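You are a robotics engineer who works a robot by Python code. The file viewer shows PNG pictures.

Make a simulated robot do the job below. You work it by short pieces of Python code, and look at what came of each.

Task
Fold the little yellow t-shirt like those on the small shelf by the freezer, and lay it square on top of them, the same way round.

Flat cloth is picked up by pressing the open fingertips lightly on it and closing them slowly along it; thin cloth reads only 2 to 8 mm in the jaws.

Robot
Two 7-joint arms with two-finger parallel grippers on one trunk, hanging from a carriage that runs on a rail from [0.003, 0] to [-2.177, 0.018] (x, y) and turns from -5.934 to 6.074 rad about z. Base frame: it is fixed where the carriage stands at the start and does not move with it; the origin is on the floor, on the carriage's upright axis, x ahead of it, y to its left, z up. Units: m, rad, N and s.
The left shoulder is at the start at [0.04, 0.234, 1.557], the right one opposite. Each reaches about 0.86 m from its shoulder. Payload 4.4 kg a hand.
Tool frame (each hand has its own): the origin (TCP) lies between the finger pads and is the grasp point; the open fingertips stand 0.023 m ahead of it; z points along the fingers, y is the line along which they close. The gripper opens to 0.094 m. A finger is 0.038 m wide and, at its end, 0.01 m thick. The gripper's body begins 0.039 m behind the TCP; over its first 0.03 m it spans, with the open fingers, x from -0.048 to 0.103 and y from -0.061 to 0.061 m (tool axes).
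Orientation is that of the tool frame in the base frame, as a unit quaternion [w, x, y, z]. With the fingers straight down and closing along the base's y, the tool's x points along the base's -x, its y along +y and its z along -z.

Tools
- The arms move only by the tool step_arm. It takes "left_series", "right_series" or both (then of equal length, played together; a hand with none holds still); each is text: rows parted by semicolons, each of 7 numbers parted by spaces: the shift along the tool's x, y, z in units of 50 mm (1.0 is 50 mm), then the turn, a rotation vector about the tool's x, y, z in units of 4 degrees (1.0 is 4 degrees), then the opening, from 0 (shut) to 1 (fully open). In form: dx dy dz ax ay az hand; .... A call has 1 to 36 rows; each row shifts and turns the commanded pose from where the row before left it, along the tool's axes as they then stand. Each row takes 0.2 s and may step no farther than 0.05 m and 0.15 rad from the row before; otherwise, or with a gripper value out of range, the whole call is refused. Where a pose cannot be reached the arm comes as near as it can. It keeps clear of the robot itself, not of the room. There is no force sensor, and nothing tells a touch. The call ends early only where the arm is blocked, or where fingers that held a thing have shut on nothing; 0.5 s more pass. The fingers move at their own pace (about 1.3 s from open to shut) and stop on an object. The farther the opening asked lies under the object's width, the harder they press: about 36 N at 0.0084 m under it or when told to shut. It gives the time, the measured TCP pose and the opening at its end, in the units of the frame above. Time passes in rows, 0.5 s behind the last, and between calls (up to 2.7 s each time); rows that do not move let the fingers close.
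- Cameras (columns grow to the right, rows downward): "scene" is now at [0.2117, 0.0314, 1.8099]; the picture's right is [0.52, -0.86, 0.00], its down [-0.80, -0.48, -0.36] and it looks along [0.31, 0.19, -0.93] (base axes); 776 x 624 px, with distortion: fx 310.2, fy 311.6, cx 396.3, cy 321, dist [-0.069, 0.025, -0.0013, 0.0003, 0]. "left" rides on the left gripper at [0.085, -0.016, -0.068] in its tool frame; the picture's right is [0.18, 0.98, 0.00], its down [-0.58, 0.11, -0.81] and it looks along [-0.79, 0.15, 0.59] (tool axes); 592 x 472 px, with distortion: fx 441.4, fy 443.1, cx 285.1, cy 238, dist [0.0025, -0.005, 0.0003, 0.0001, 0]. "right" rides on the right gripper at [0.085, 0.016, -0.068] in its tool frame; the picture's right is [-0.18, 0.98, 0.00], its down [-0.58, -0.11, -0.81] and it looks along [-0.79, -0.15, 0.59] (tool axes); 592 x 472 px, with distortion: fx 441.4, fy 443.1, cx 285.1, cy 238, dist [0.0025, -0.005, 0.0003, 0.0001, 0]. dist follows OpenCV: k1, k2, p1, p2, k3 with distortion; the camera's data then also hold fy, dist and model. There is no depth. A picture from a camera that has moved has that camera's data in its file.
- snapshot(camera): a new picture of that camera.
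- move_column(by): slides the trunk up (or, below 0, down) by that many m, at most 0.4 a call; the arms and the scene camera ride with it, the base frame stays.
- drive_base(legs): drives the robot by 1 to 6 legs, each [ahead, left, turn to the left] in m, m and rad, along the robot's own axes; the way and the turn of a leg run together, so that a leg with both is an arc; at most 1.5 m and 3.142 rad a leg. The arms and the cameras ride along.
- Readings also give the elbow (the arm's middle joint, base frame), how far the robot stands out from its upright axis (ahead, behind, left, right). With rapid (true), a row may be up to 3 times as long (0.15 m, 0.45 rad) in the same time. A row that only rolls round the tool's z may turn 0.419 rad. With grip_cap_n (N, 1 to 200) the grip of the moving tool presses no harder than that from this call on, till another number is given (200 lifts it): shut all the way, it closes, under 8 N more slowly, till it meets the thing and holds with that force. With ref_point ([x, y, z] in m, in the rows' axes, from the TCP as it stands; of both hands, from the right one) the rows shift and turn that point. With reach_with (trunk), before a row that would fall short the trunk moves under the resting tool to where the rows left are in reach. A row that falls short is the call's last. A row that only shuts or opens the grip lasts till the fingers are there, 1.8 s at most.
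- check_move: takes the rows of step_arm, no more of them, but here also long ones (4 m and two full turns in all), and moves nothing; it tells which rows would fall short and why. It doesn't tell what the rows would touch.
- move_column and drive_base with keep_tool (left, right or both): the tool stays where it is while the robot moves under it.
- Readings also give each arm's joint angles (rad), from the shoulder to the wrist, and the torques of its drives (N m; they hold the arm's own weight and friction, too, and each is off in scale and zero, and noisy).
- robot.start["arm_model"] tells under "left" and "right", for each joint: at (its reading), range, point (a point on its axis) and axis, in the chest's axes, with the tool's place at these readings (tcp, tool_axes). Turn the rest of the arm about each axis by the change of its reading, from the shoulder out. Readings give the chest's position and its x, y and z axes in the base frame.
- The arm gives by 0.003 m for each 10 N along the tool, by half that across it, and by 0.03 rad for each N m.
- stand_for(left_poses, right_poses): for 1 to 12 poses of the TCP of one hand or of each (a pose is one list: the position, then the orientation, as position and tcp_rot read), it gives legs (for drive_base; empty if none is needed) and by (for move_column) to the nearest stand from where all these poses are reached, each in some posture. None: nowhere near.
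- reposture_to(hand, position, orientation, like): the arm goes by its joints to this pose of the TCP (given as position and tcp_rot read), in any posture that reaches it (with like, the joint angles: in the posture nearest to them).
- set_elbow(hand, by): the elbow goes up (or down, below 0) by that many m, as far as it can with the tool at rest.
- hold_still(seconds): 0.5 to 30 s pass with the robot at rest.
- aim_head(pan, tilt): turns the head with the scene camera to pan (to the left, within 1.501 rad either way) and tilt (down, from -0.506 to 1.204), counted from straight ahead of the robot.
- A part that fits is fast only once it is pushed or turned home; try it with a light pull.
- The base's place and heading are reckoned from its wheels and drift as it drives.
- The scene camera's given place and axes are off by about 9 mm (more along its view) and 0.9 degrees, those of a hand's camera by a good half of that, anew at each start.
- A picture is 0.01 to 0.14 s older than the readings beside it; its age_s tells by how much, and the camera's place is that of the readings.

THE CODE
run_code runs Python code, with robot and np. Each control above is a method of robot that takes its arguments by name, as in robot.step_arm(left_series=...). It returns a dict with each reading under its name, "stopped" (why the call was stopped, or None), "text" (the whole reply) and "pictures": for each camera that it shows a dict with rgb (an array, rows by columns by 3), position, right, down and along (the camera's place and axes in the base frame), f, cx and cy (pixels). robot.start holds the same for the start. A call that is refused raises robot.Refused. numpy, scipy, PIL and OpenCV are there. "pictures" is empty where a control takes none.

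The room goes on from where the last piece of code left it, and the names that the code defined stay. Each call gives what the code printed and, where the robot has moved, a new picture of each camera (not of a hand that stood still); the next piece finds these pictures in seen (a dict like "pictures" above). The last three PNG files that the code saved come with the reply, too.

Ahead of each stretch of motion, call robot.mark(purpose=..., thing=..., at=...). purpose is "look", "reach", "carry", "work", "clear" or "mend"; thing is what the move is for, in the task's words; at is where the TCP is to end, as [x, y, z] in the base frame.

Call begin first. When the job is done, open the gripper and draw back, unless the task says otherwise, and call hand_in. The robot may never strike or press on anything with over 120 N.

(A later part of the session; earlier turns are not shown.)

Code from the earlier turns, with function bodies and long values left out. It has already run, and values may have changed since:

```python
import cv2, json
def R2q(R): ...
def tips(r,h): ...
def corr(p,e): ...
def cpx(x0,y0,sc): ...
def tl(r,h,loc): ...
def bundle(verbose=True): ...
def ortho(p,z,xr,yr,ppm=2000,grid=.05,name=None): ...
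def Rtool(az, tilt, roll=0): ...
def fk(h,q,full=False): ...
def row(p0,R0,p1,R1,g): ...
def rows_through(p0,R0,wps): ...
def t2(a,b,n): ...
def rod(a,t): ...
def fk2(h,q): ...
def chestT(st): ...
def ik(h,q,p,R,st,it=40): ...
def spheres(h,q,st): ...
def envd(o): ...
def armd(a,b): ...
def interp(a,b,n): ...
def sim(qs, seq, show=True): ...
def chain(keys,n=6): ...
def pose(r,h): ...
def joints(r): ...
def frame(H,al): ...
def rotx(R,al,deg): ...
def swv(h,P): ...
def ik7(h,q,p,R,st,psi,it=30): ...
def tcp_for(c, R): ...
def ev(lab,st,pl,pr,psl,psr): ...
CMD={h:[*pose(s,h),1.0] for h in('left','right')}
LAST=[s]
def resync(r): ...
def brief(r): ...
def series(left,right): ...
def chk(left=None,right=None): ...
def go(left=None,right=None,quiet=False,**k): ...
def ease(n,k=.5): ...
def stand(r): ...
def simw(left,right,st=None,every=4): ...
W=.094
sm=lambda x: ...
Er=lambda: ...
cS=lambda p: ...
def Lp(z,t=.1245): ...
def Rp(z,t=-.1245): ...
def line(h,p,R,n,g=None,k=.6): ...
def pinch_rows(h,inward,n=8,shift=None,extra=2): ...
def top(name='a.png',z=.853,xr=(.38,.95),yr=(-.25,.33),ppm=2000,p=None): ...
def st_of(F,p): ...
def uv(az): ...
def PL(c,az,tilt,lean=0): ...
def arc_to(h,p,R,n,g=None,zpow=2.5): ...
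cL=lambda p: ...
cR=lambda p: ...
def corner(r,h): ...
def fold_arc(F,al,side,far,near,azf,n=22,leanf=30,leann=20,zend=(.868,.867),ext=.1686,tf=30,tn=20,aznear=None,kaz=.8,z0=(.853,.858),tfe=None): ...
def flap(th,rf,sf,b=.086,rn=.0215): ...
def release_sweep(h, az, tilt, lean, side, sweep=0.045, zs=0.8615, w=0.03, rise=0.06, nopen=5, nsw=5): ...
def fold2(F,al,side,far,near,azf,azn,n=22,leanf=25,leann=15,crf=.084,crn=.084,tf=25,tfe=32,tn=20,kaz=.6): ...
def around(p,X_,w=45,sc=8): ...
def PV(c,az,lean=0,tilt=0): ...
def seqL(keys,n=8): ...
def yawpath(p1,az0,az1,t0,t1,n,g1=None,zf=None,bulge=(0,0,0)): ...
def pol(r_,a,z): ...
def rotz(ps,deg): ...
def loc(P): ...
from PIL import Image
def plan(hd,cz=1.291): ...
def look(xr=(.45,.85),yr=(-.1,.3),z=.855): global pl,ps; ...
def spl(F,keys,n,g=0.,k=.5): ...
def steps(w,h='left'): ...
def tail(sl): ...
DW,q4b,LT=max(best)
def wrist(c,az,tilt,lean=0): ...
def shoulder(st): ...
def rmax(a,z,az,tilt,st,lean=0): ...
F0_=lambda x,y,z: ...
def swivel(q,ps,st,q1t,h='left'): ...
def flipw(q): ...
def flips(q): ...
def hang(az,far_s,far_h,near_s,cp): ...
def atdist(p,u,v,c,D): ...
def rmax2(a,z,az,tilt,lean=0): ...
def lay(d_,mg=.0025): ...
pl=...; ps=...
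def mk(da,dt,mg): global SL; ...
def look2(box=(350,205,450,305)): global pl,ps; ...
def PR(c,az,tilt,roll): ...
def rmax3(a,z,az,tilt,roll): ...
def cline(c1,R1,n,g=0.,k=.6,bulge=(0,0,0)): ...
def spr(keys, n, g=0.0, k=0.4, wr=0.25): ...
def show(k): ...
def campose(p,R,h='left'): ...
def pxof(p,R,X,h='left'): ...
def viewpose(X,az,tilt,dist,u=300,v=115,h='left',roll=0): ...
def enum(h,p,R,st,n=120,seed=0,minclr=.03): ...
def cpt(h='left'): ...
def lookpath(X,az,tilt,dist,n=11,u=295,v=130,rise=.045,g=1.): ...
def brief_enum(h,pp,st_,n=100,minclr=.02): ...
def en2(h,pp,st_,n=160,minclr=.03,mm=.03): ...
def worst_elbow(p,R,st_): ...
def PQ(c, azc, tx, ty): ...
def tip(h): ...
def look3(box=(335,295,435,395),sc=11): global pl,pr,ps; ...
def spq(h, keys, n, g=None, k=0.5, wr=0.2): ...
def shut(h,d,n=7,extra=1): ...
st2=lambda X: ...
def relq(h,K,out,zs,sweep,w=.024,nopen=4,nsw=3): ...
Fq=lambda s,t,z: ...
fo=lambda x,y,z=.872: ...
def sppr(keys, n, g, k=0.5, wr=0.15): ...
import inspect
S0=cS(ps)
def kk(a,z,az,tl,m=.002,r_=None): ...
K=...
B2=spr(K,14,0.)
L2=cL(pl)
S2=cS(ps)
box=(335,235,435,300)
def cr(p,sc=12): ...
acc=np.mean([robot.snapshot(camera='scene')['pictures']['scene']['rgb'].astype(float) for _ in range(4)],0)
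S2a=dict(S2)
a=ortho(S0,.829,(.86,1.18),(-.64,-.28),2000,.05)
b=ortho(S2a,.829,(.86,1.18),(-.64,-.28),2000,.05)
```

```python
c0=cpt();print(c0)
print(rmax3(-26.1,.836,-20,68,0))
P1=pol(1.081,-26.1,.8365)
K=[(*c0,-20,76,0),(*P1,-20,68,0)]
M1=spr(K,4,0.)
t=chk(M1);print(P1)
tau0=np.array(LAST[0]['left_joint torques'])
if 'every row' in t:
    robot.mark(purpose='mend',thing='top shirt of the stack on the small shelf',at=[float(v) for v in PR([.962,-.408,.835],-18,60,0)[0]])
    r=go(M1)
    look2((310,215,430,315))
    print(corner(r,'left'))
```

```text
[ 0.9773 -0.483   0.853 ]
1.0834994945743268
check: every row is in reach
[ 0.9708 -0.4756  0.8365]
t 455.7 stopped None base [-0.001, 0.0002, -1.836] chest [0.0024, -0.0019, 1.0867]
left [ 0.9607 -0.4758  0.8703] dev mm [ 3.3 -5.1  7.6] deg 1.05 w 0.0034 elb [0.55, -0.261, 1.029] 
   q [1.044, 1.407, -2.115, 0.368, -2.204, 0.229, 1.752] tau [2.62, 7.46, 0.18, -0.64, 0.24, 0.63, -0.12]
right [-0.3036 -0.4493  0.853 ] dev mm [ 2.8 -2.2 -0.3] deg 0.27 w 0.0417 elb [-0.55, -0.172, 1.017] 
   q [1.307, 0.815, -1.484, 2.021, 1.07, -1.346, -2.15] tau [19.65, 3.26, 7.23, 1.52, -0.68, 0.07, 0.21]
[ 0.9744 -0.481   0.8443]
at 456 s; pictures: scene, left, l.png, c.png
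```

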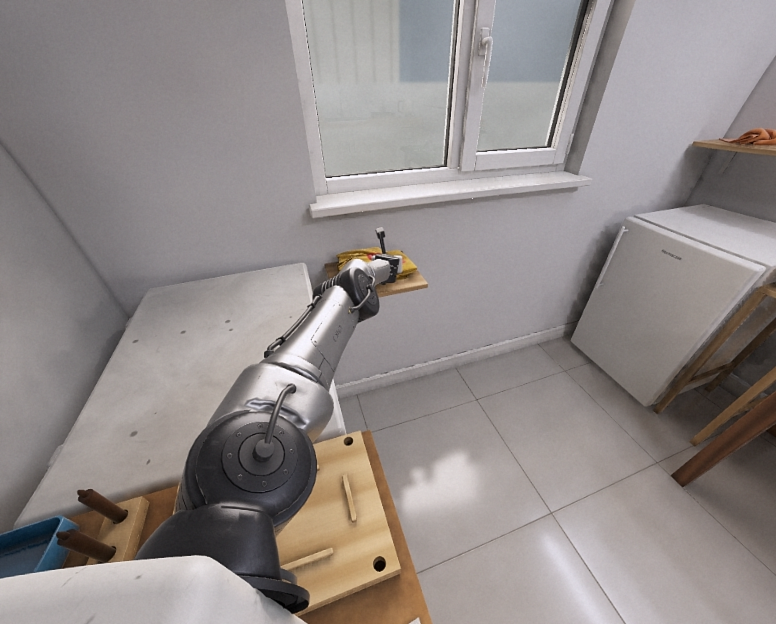

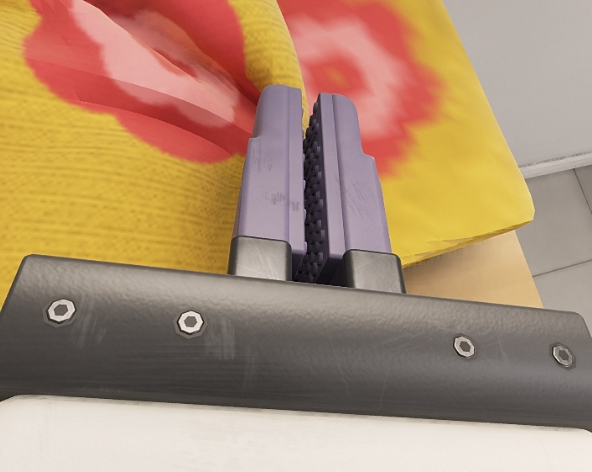

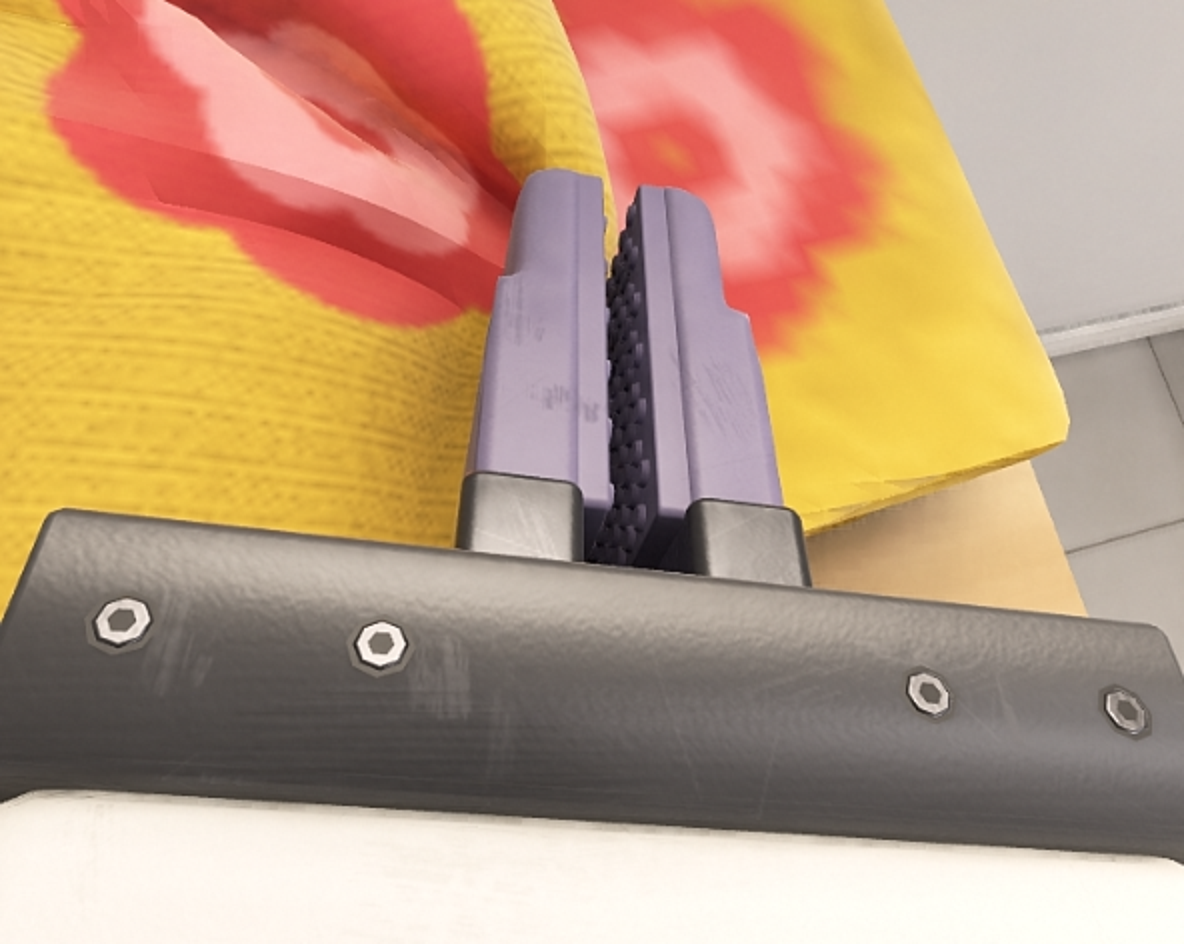

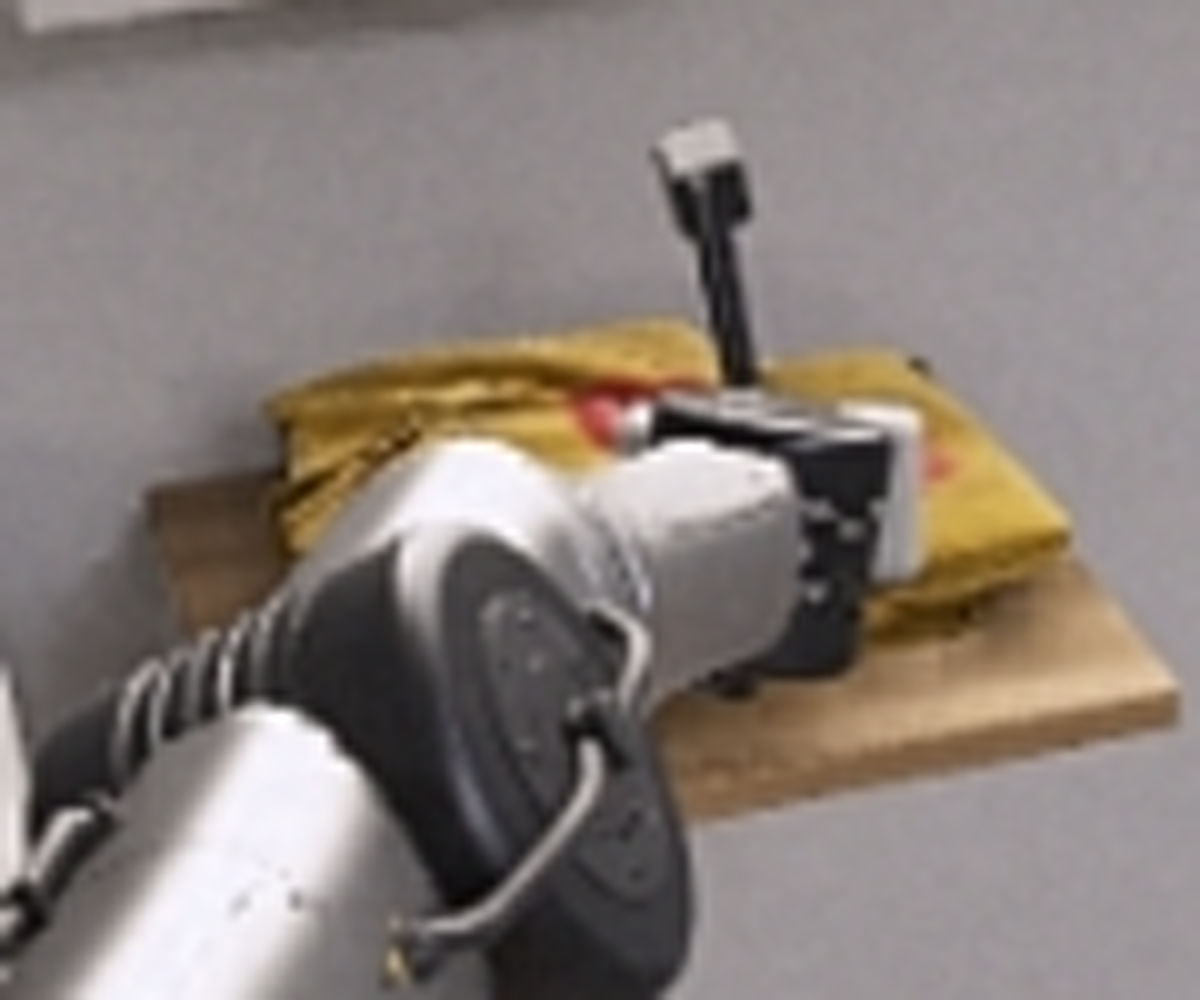

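```python
r=LAST[0]
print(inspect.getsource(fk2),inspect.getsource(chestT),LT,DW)
q=np.array(r['left_joint angles']);st=stand(r)
X,R,P,A=fk2('left',q);Rb,tb=chestT(st)
P=np.array(P)@Rb.T+tb;A=np.array(A)@Rb.T;X=Rb@X+tb
print('X',X,'\nP',P.round(3),'\nA',A.round(2))
dt=np.array(r['left_joint torques'])-tau0;print('dtau',dt)
Rw=Rb@R
for name,l in (('corner',[-.019,0,.023]),('finger mid',[-.019,0,-.01]),('body',[-.048,0,-.045]),('body+y',[-.03,.06,-.045]),('body-y',[-.03,-.06,-.045]),('back',[-.048,0,-.1])):
    c=X+Rw@np.array(l);J=np.array([np.cross(A[i],c-P[i]) for i in range(7)])
    Wt=np.diag([1,1,1,1,5,5,5.])
    F,res,_,_=np.linalg.lstsq(Wt@J,-Wt@dt,rcond=None);print(name,c.round(3),F.round(1),(J@F+dt).round(2))
```

```text
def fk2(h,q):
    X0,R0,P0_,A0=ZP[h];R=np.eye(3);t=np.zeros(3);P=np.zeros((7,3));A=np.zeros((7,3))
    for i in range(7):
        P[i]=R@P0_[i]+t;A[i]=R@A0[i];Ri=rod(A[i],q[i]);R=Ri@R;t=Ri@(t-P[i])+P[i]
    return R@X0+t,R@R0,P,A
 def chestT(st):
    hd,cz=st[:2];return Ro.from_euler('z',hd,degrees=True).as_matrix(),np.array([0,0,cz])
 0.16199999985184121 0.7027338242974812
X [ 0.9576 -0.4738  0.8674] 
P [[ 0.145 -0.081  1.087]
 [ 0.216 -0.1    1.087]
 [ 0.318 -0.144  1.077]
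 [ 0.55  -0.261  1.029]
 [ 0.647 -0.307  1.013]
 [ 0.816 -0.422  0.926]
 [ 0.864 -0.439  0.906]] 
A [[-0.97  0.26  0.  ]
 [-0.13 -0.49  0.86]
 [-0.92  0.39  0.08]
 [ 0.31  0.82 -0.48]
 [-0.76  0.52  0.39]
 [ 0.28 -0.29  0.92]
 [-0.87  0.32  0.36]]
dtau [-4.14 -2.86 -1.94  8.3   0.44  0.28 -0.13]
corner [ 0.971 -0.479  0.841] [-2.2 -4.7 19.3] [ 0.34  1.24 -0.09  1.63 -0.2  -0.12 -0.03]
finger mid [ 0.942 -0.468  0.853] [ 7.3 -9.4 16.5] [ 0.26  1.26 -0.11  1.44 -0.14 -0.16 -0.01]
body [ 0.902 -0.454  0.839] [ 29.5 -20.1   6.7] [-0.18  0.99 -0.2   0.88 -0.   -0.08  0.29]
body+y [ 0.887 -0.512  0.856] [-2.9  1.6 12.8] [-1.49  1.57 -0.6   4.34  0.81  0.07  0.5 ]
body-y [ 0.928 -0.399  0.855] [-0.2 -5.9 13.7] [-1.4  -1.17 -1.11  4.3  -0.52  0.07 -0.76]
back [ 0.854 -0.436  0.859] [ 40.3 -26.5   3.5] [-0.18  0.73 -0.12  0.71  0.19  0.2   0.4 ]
at 456 s; pictures: none, as the robot has not moved
```

```python
K=[(*P1,-20,68,0),(.972,-.476,.843,-20,68,0),(.969,-.458,.843,-19.5,66,0)]
M2=spr([K[0],K[1]],1,0.)+spr([K[1],K[2]],4,0.)
t=chk(M2)
if 'every row' in t:
    r=go(M2)
    look2((310,215,430,315))
    print(corner(r,'left'))
    L3=cL(pl);ortho(L3,.829,(.88,1.12),(-.64,-.40),4000,.02,'o.png')
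```

```text
check: every row is in reach
t 457.3 stopped None base [-0.001, 0.0003, -1.836] chest [0.0008, -0.0006, 1.0866]
left [ 0.9563 -0.4577  0.8716] dev mm [-0.2 -4.1  1.9] deg 0.39 w 0.0031 elb [0.566, -0.233, 1.055] 
   q [1.168, 1.522, -2.07, 0.553, -2.351, 0.305, 1.733] tau [4.48, 7.63, 2.41, -6.09, 0.0, 0.5, -0.04]
right [-0.3054 -0.4477  0.8534] dev mm [ 1.  -0.6  0.1] deg 0.16 w 0.0417 elb [-0.55, -0.173, 1.017] 
   q [1.309, 0.815, -1.484, 2.021, 1.072, -1.346, -2.15] tau [19.51, 3.65, 7.2, 1.52, -0.9, 0.04, 0.23]
[ 0.9689 -0.4622  0.845 ]
at 458 s; pictures: scene, left, l.png, c.png, o.png
```

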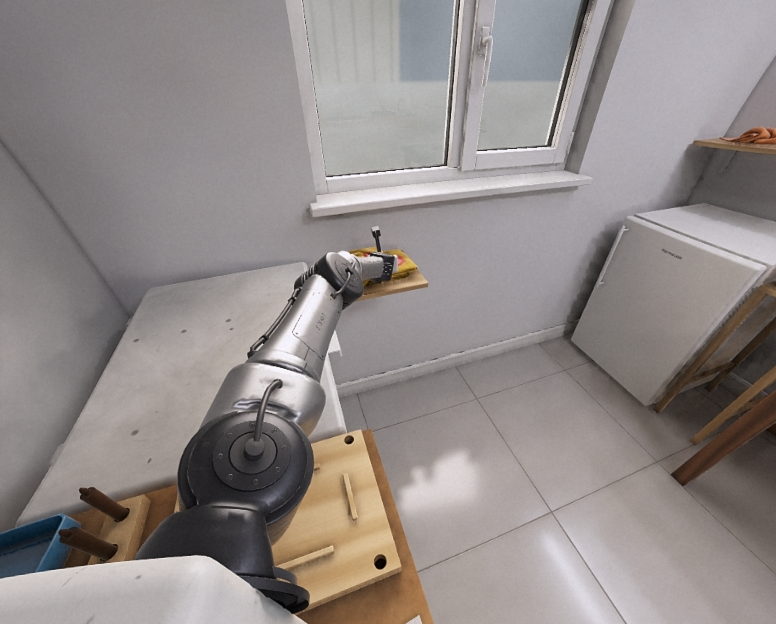

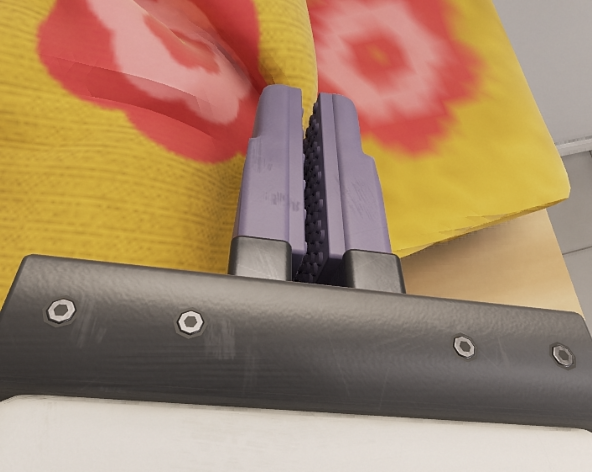

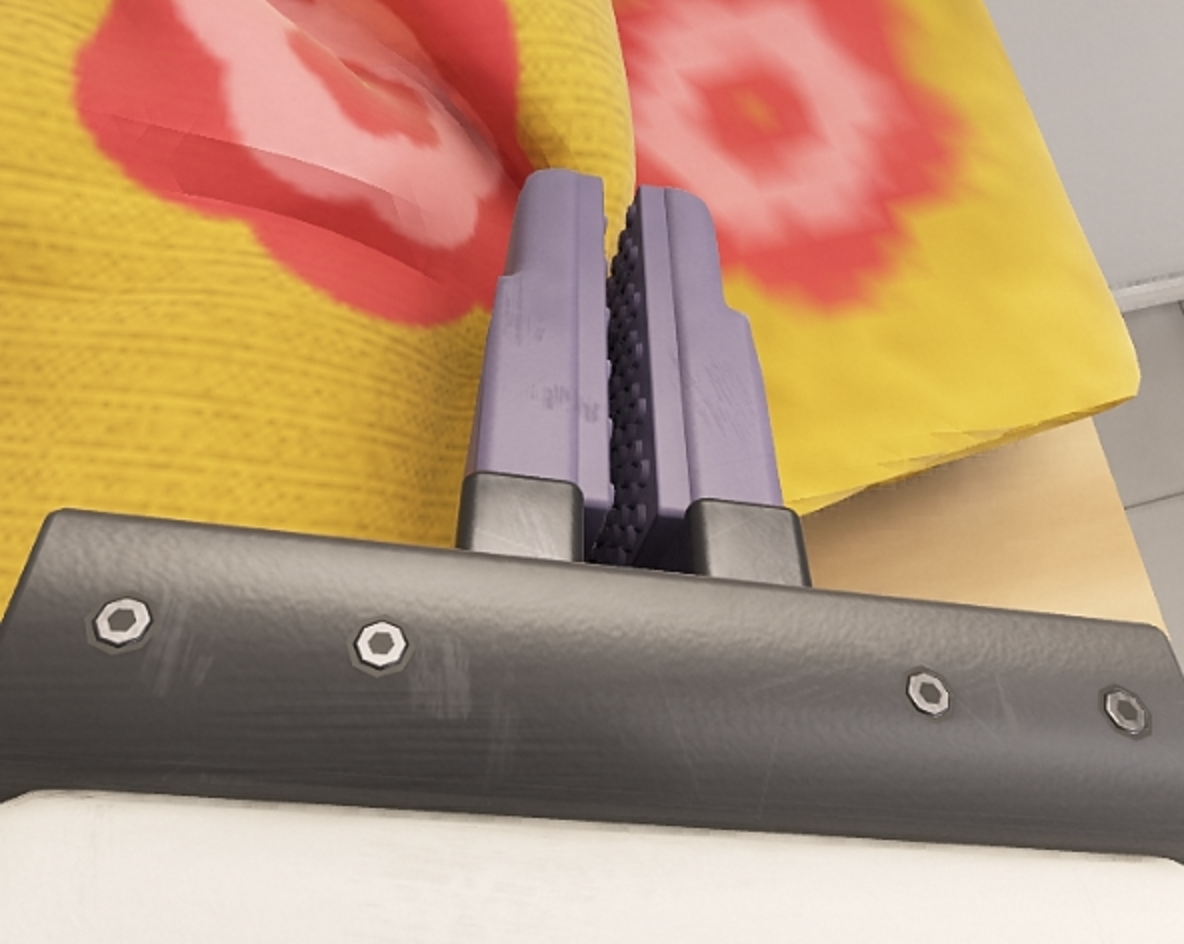

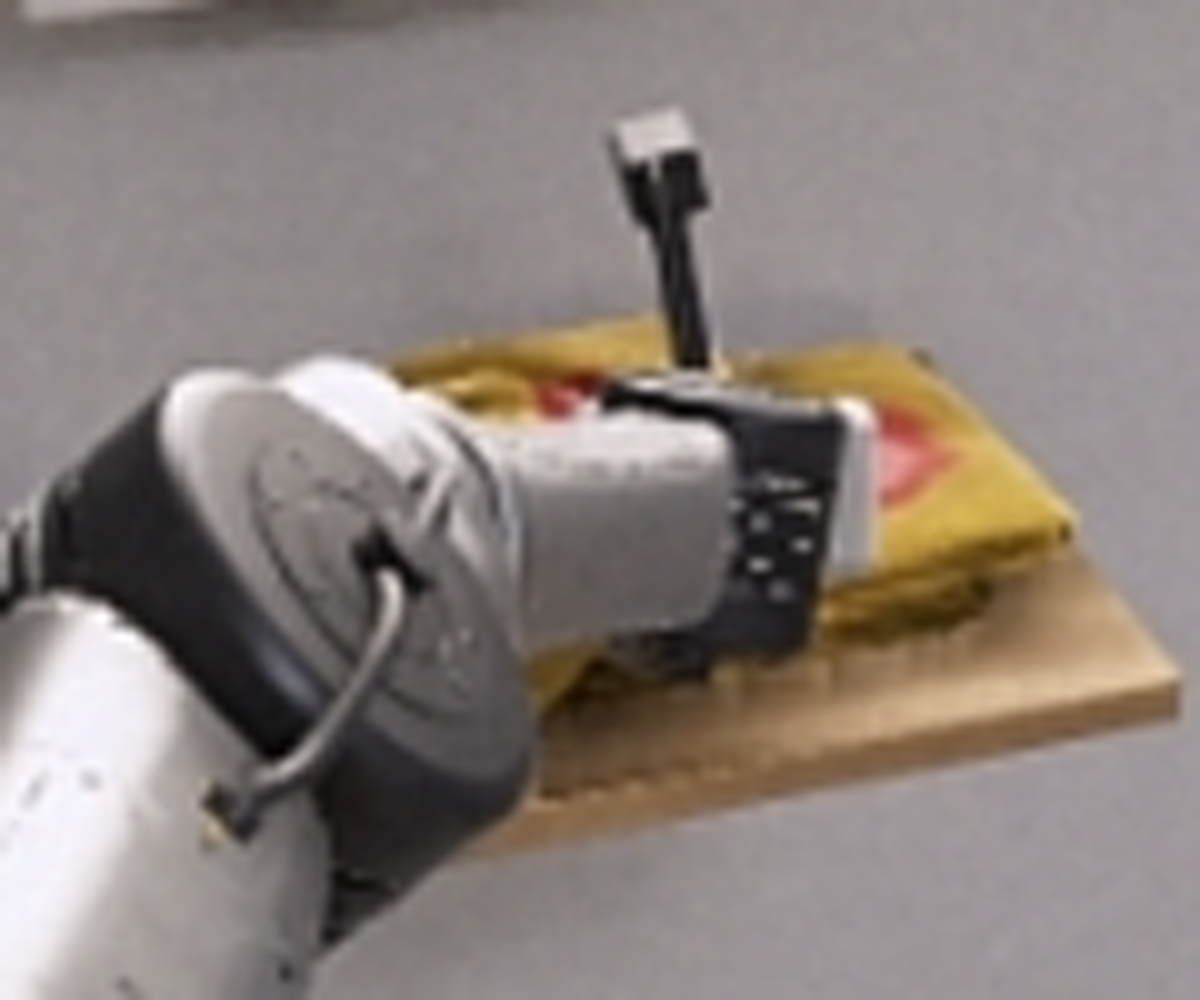

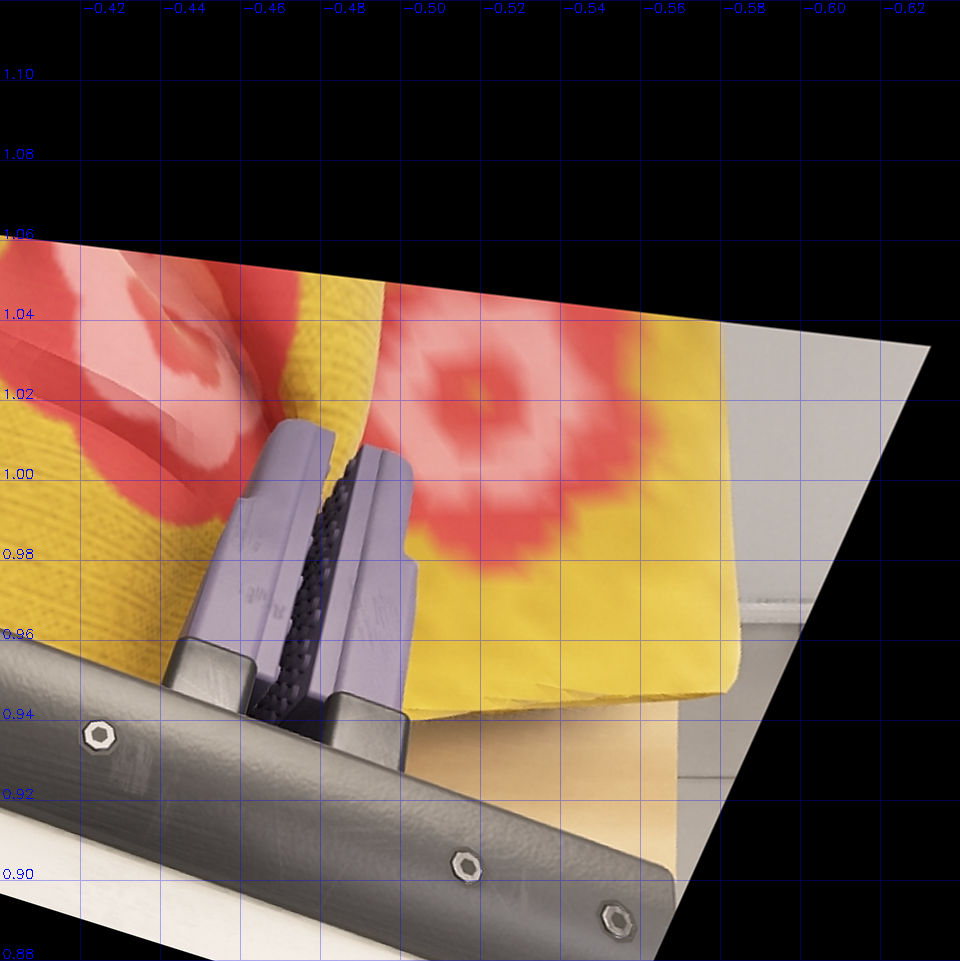

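```python
def PO(o,az,tilt,lean,w):
    # pose from the outer (tool +y) finger's lowest point
    p,R=PL([0,0,0],az,tilt,lean);c=np.array(o)-R[:,1]*(w/2+.007)
    return (*PL(c,az,tilt,lean),w/W)
def outer(r):
    p,R=pose(r,'left');return p+R@np.array([-.019,r['left_gripper_width']/2+.007,.023])
p0,R0,_=CMD['left'];o0=p0+R0@np.array([-.019,.0015+.007,.023]);print(o0)
o1=np.array([.966,-.491,.8372]);wO=.034
M3=[]
for i in range(1,7):
    f=i/6;fs=np.clip((i-1)/5,0,1);w_=.003+(wO-.003)*fs
    o=o0+(o1-o0)*fs;o[2]=o0[2]+.003*np.sin(np.pi*min(1,f*1.2))*(f<.8)+(o1[2]-o0[2])*f**2
    p,R,g=PO(o,-19.5+(-22+19.5)*f,66+4*f,20*f,w_)
    M3.append((p,R,min(1,f*1.25)*wO/W))
    print((p+R@np.array([-.019,w_/2+.007,.023])).round(4),(p+R@np.array([-.019,-w_/2,.023])).round(4),(p+R@np.array([-.048,.061,-.039])).round(3))
t=chk(M3)
if 'every row' in t:
    r=go(M3);print(outer(r))
    look2((310,215,430,315))
```

```text
[ 0.9662 -0.466   0.843 ]
[ 0.9662 -0.466   0.8446] [ 0.9696 -0.4566  0.8452] [ 0.884 -0.492  0.839]
[ 0.9661 -0.471   0.8452] [ 0.9717 -0.4559  0.8471] [ 0.885 -0.493  0.837]
[ 0.9661 -0.476   0.8444] [ 0.9739 -0.4554  0.8483] [ 0.886 -0.494  0.833]
[ 0.9661 -0.481   0.8422] [ 0.9761 -0.4551  0.8488] [ 0.888 -0.495  0.828]
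[ 0.966 -0.486  0.839] [ 0.9783 -0.455   0.849 ] [ 0.889 -0.495  0.822]
[ 0.966  -0.491   0.8372] [ 0.9804 -0.4553  0.8512] [ 0.891 -0.496  0.819]
check: every row is in reach
t 462.6 stopped None base [-0.001, 0.0002, -1.836] chest [-0.0, -0.0002, 1.0866]
left [ 0.9562 -0.4743  0.8702] dev mm [-0.9 -1.7  0.6] deg 0.27 w 0.0336 elb [0.546, -0.268, 1.026] 
   q [1.061, 1.386, -2.119, 0.365, -2.293, 0.342, 1.485] tau [7.01, 9.5, 2.11, -8.18, -0.24, 0.14, 0.01]
right [-0.3062 -0.4473  0.8533] dev mm [ 0.2 -0.2  0. ] deg 0.00 w 0.0417 elb [-0.55, -0.173, 1.017] 
   q [1.309, 0.815, -1.484, 2.021, 1.07, -1.346, -2.15] tau [20.2, 4.3, 7.15, 1.57, -0.73, 0.08, 0.21]
[ 0.965  -0.4926  0.8379]
at 463 s; pictures: scene, left, l.png, c.png
```

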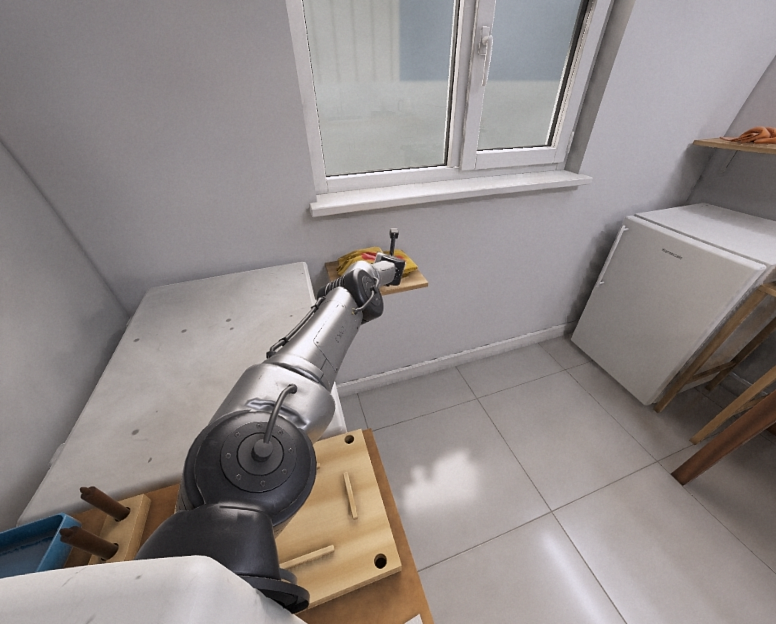

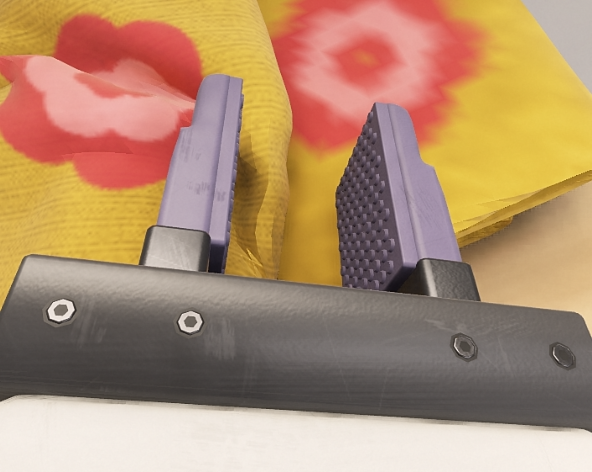

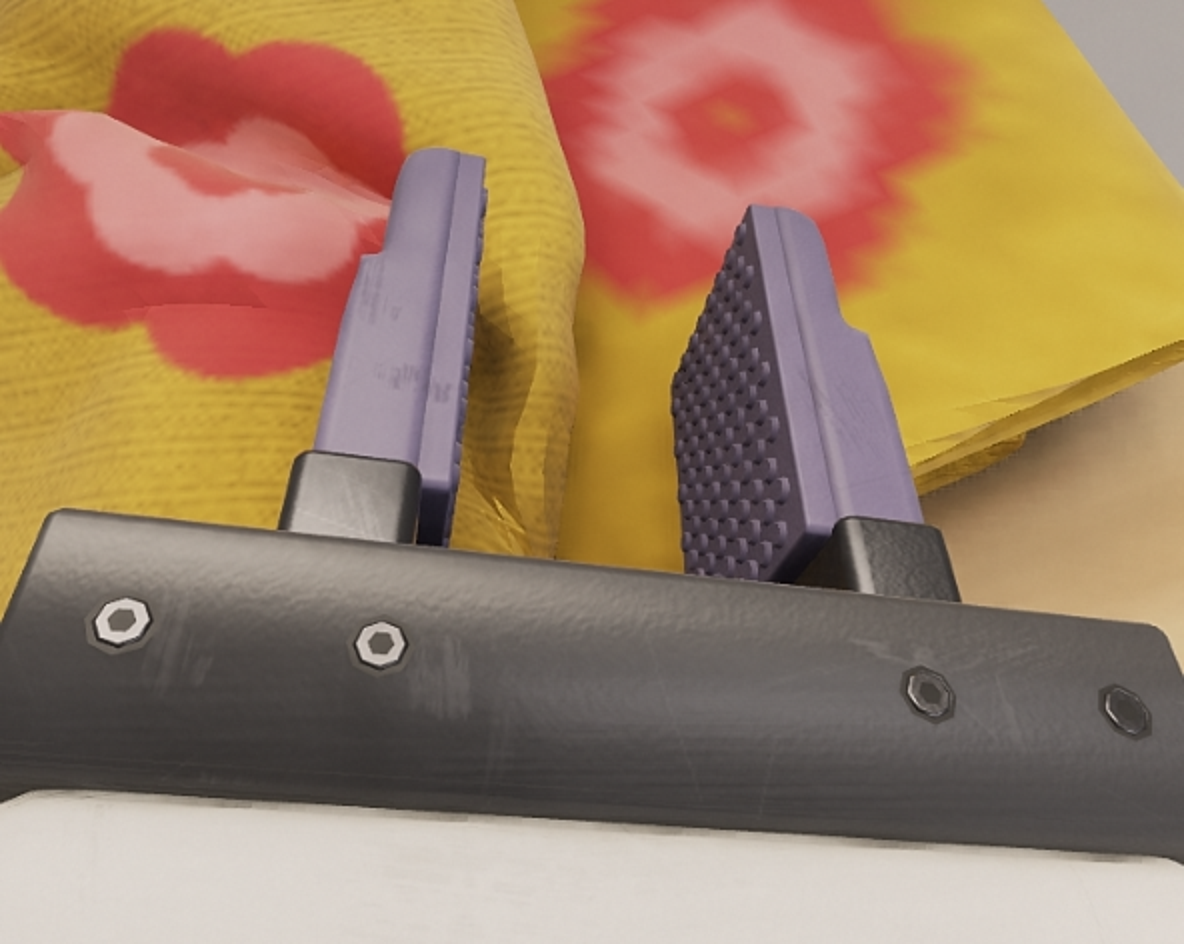

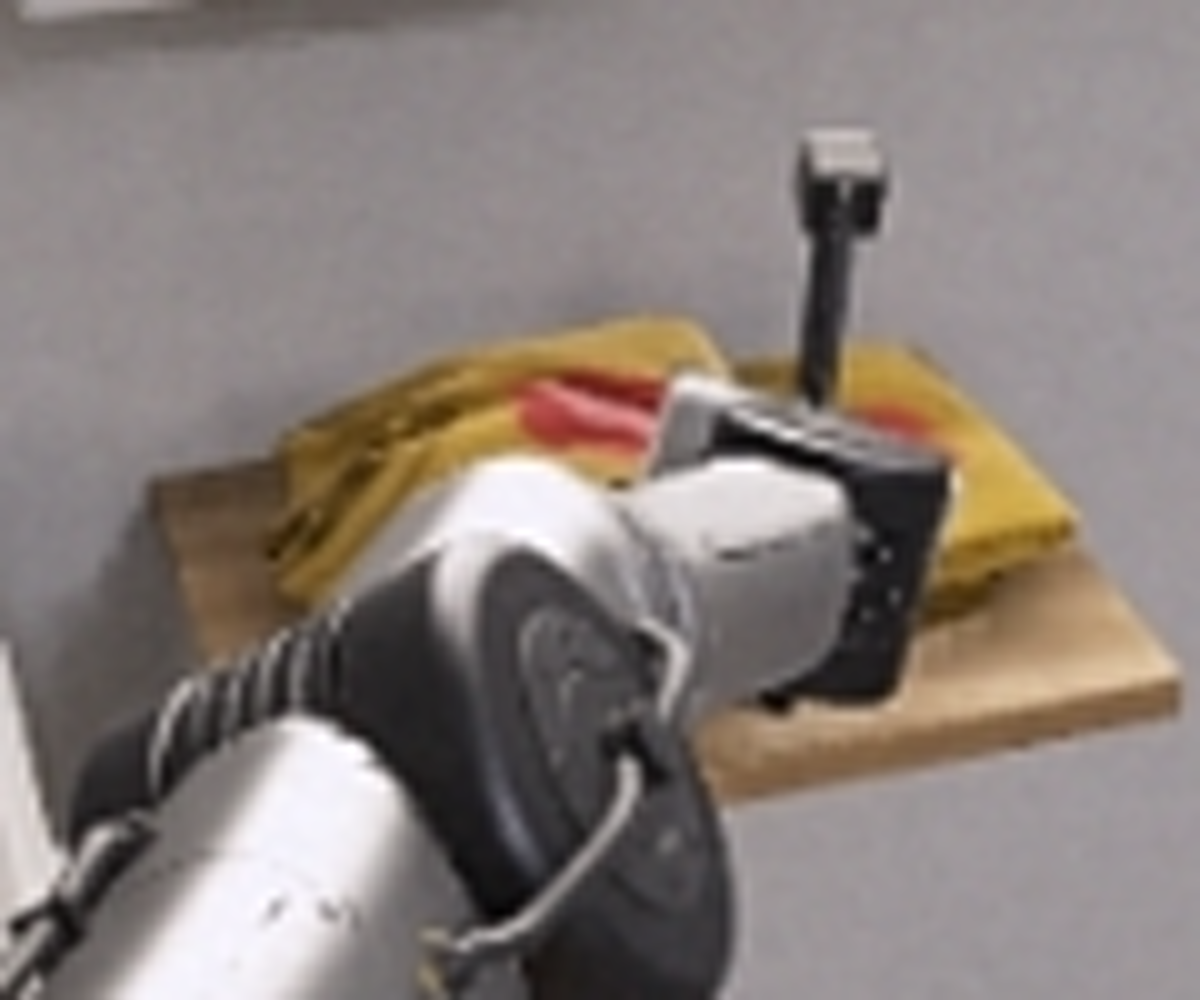

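```python
zO=.8357
M4=[PO([.966,-.491,zO],-22,70,20,wO)]+[PO([.966+.001*f,-.491+.014*f,zO],-22,70,20,wO) for f in (.15,.5,.85,1)]
t=chk(M4)
if 'every row' in t:
    r=go(M4);print(outer(r))
    look2((310,215,430,315))
    L4=cL(pl);ortho(L4,.829,(.88,1.12),(-.64,-.40),4000,.02,'o.png')
```

```text
check: every row is in reach
t 463.8 stopped None base [-0.001, 0.0002, -1.836] chest [0.0003, -0.0006, 1.0866]
left [ 0.9576 -0.4622  0.8696] dev mm [-0.5 -3.6  1.5] deg 0.45 w 0.0339 elb [0.557, -0.251, 1.041] 
   q [1.112, 1.452, -2.115, 0.482, -2.468, 0.38, 1.611] tau [5.65, 9.3, 2.15, -6.99, -0.12, 0.67, -0.14]
right [-0.306  -0.4478  0.8535] dev mm [ 0.4 -0.7  0.2] deg 0.16 w 0.0417 elb [-0.55, -0.173, 1.017] 
   q [1.309, 0.815, -1.484, 2.021, 1.072, -1.346, -2.15] tau [20.28, 3.55, 7.01, 1.32, -0.74, 0.04, 0.19]
[ 0.9664 -0.4808  0.8374]
at 464 s; pictures: scene, left, l.png, c.png, o.png
```

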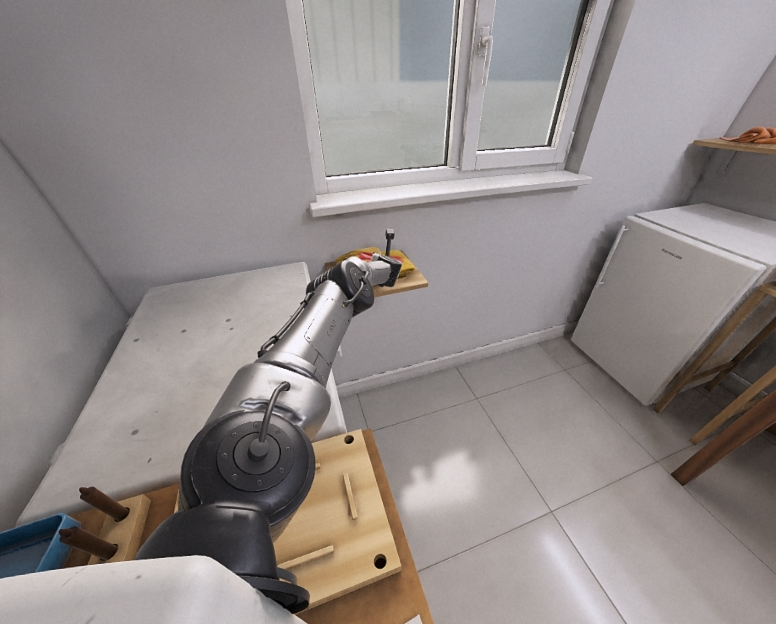

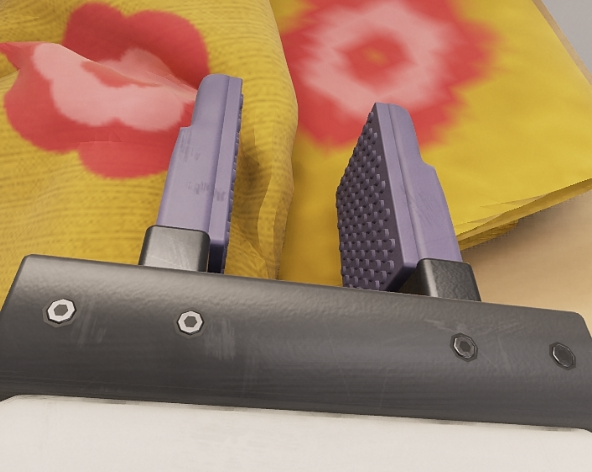

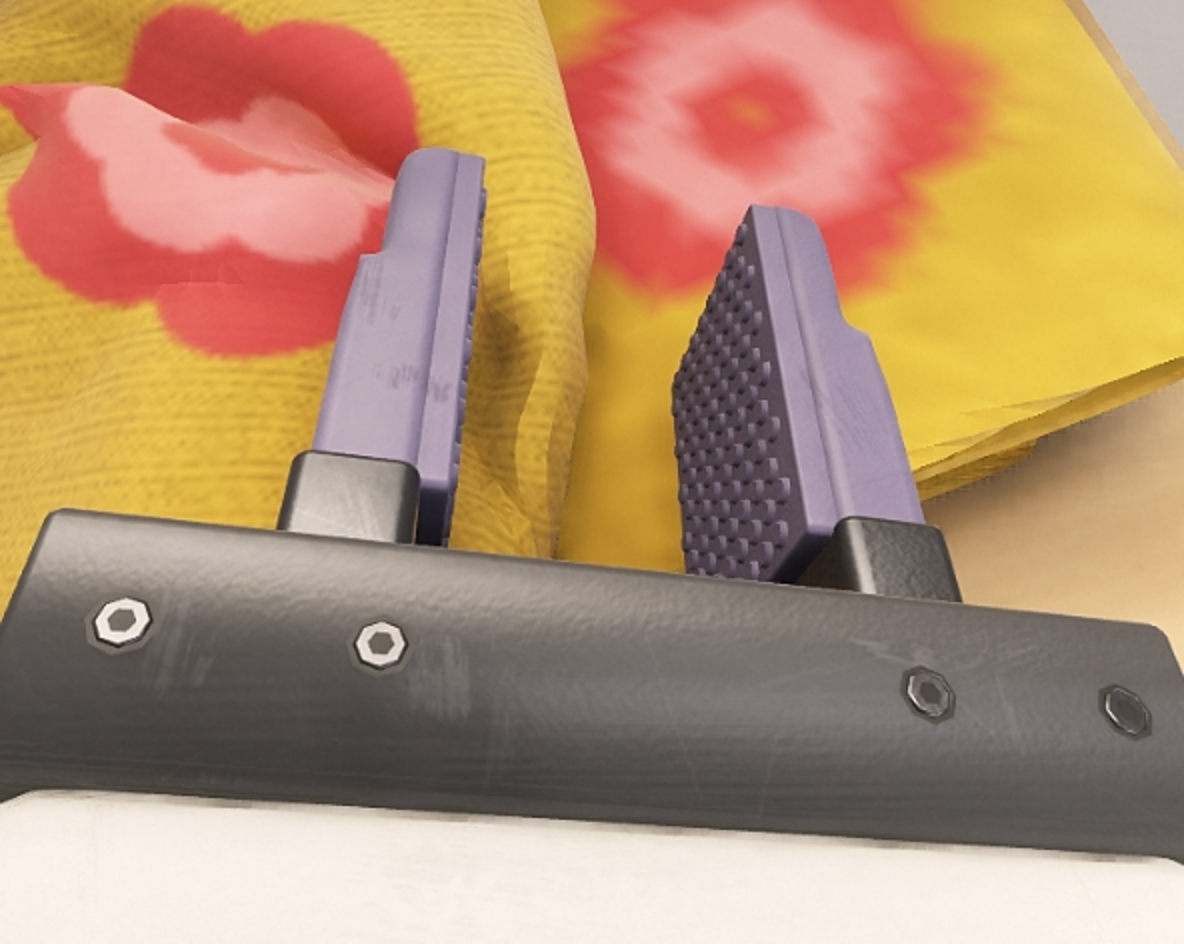

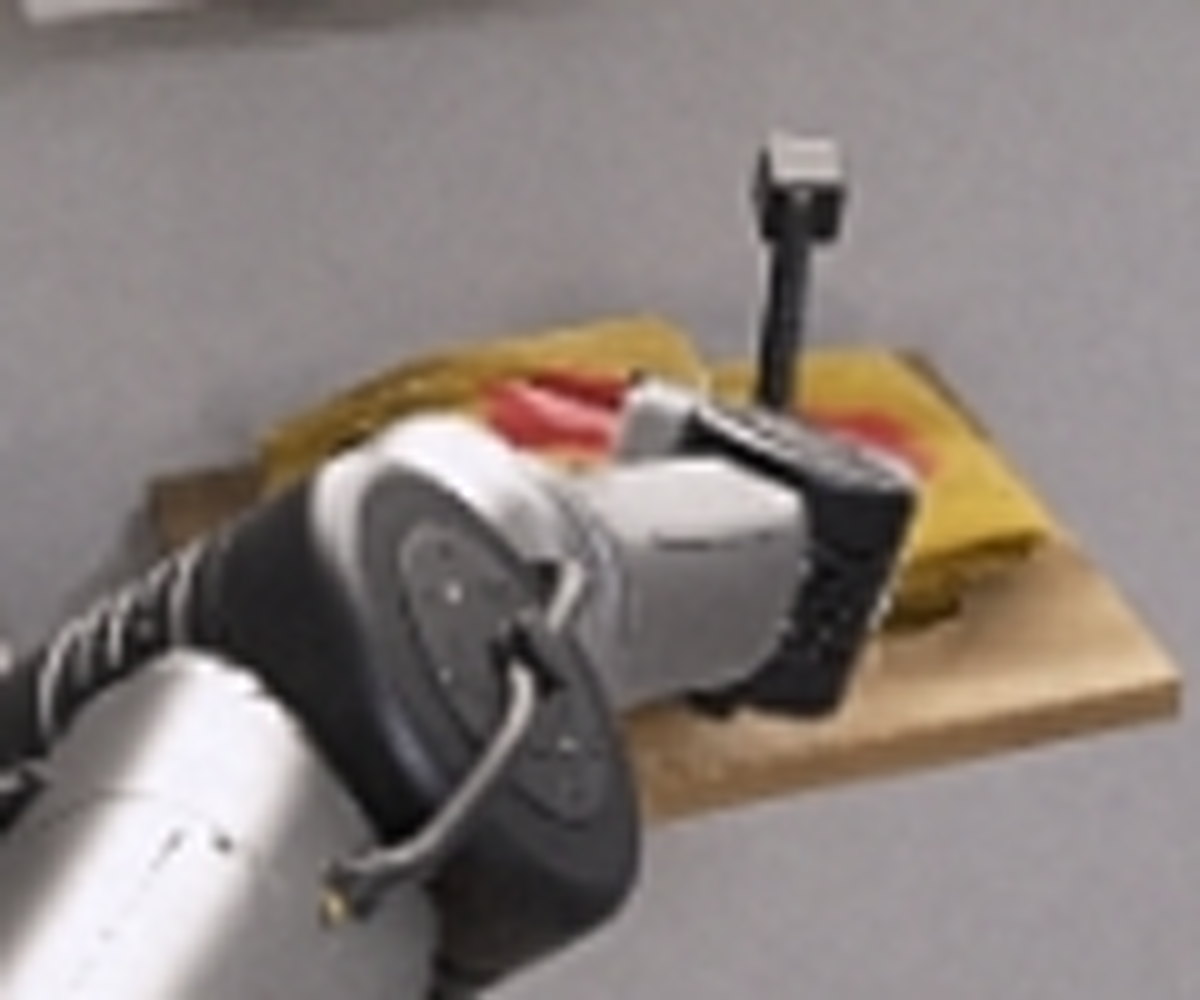

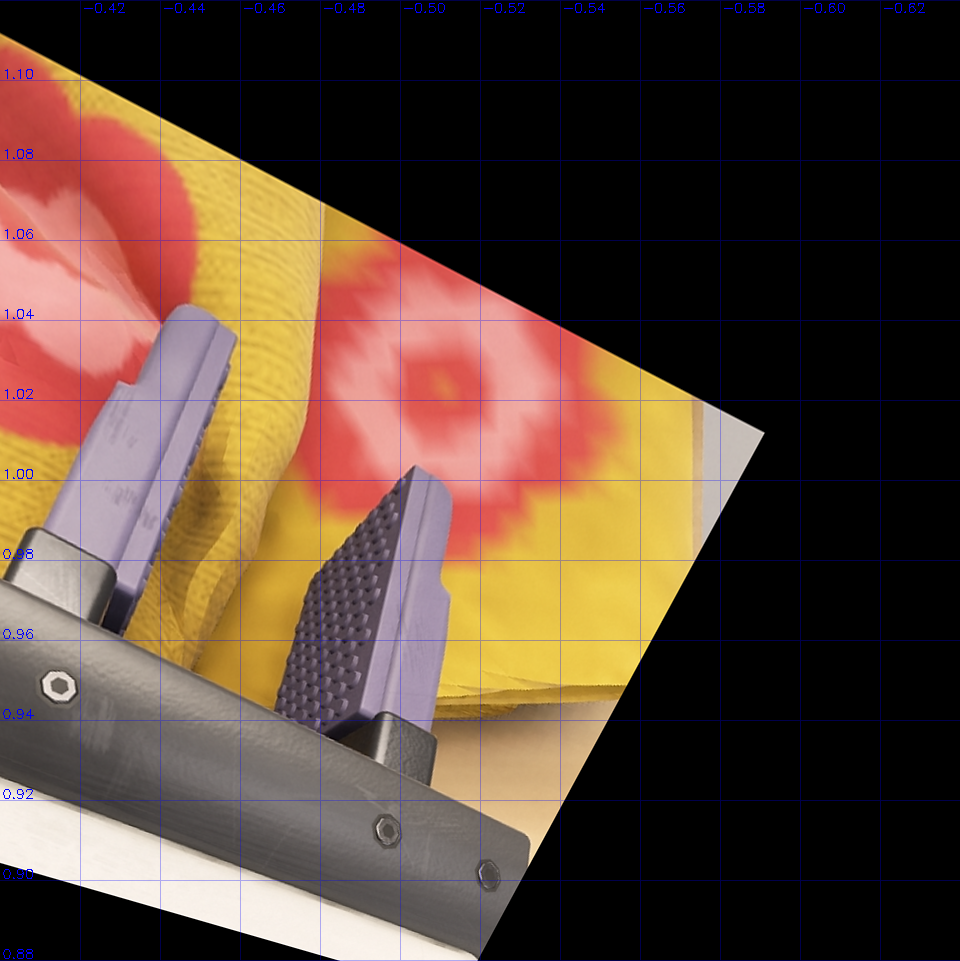

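```python
acc=np.mean([robot.snapshot(camera='scene')['pictures']['scene']['rgb'].astype(float) for _ in range(4)],0)
S4=cS(ps);S4=dict(S4);S4['rgb']=acc.astype(np.uint8)
a=ortho(S0,.793,(.84,1.22),(-.66,-.24),1800,.05);b=ortho(S4,.793,(.84,1.22),(-.66,-.24),1800,.05)
Image.fromarray(np.hstack([a,b])).save('o2.png')
Image.fromarray(np.vstack([cr(S2a),cr(S4)])).save('c.png')
print(L4['position'])
for a_ in (-26,-29.5,-32): print(a_,[round(rmax3(a_,z,az,tl_,0),4) for z,az,tl_ in((.82,-30,76),(.82,-20,76),(.852,-20,76),(.852,-12,72))])
```

```text
[ 0.9135 -0.4649  0.9758]
-26 [1.0842, 1.0832, 1.092, 1.0848]
-29.5 [1.0834, 1.0794, 1.0883, 1.0789]
-32 [1.0813, 1.0752, 1.0841, 1.0732]
at 464 s; pictures: o2.png, c.png
```

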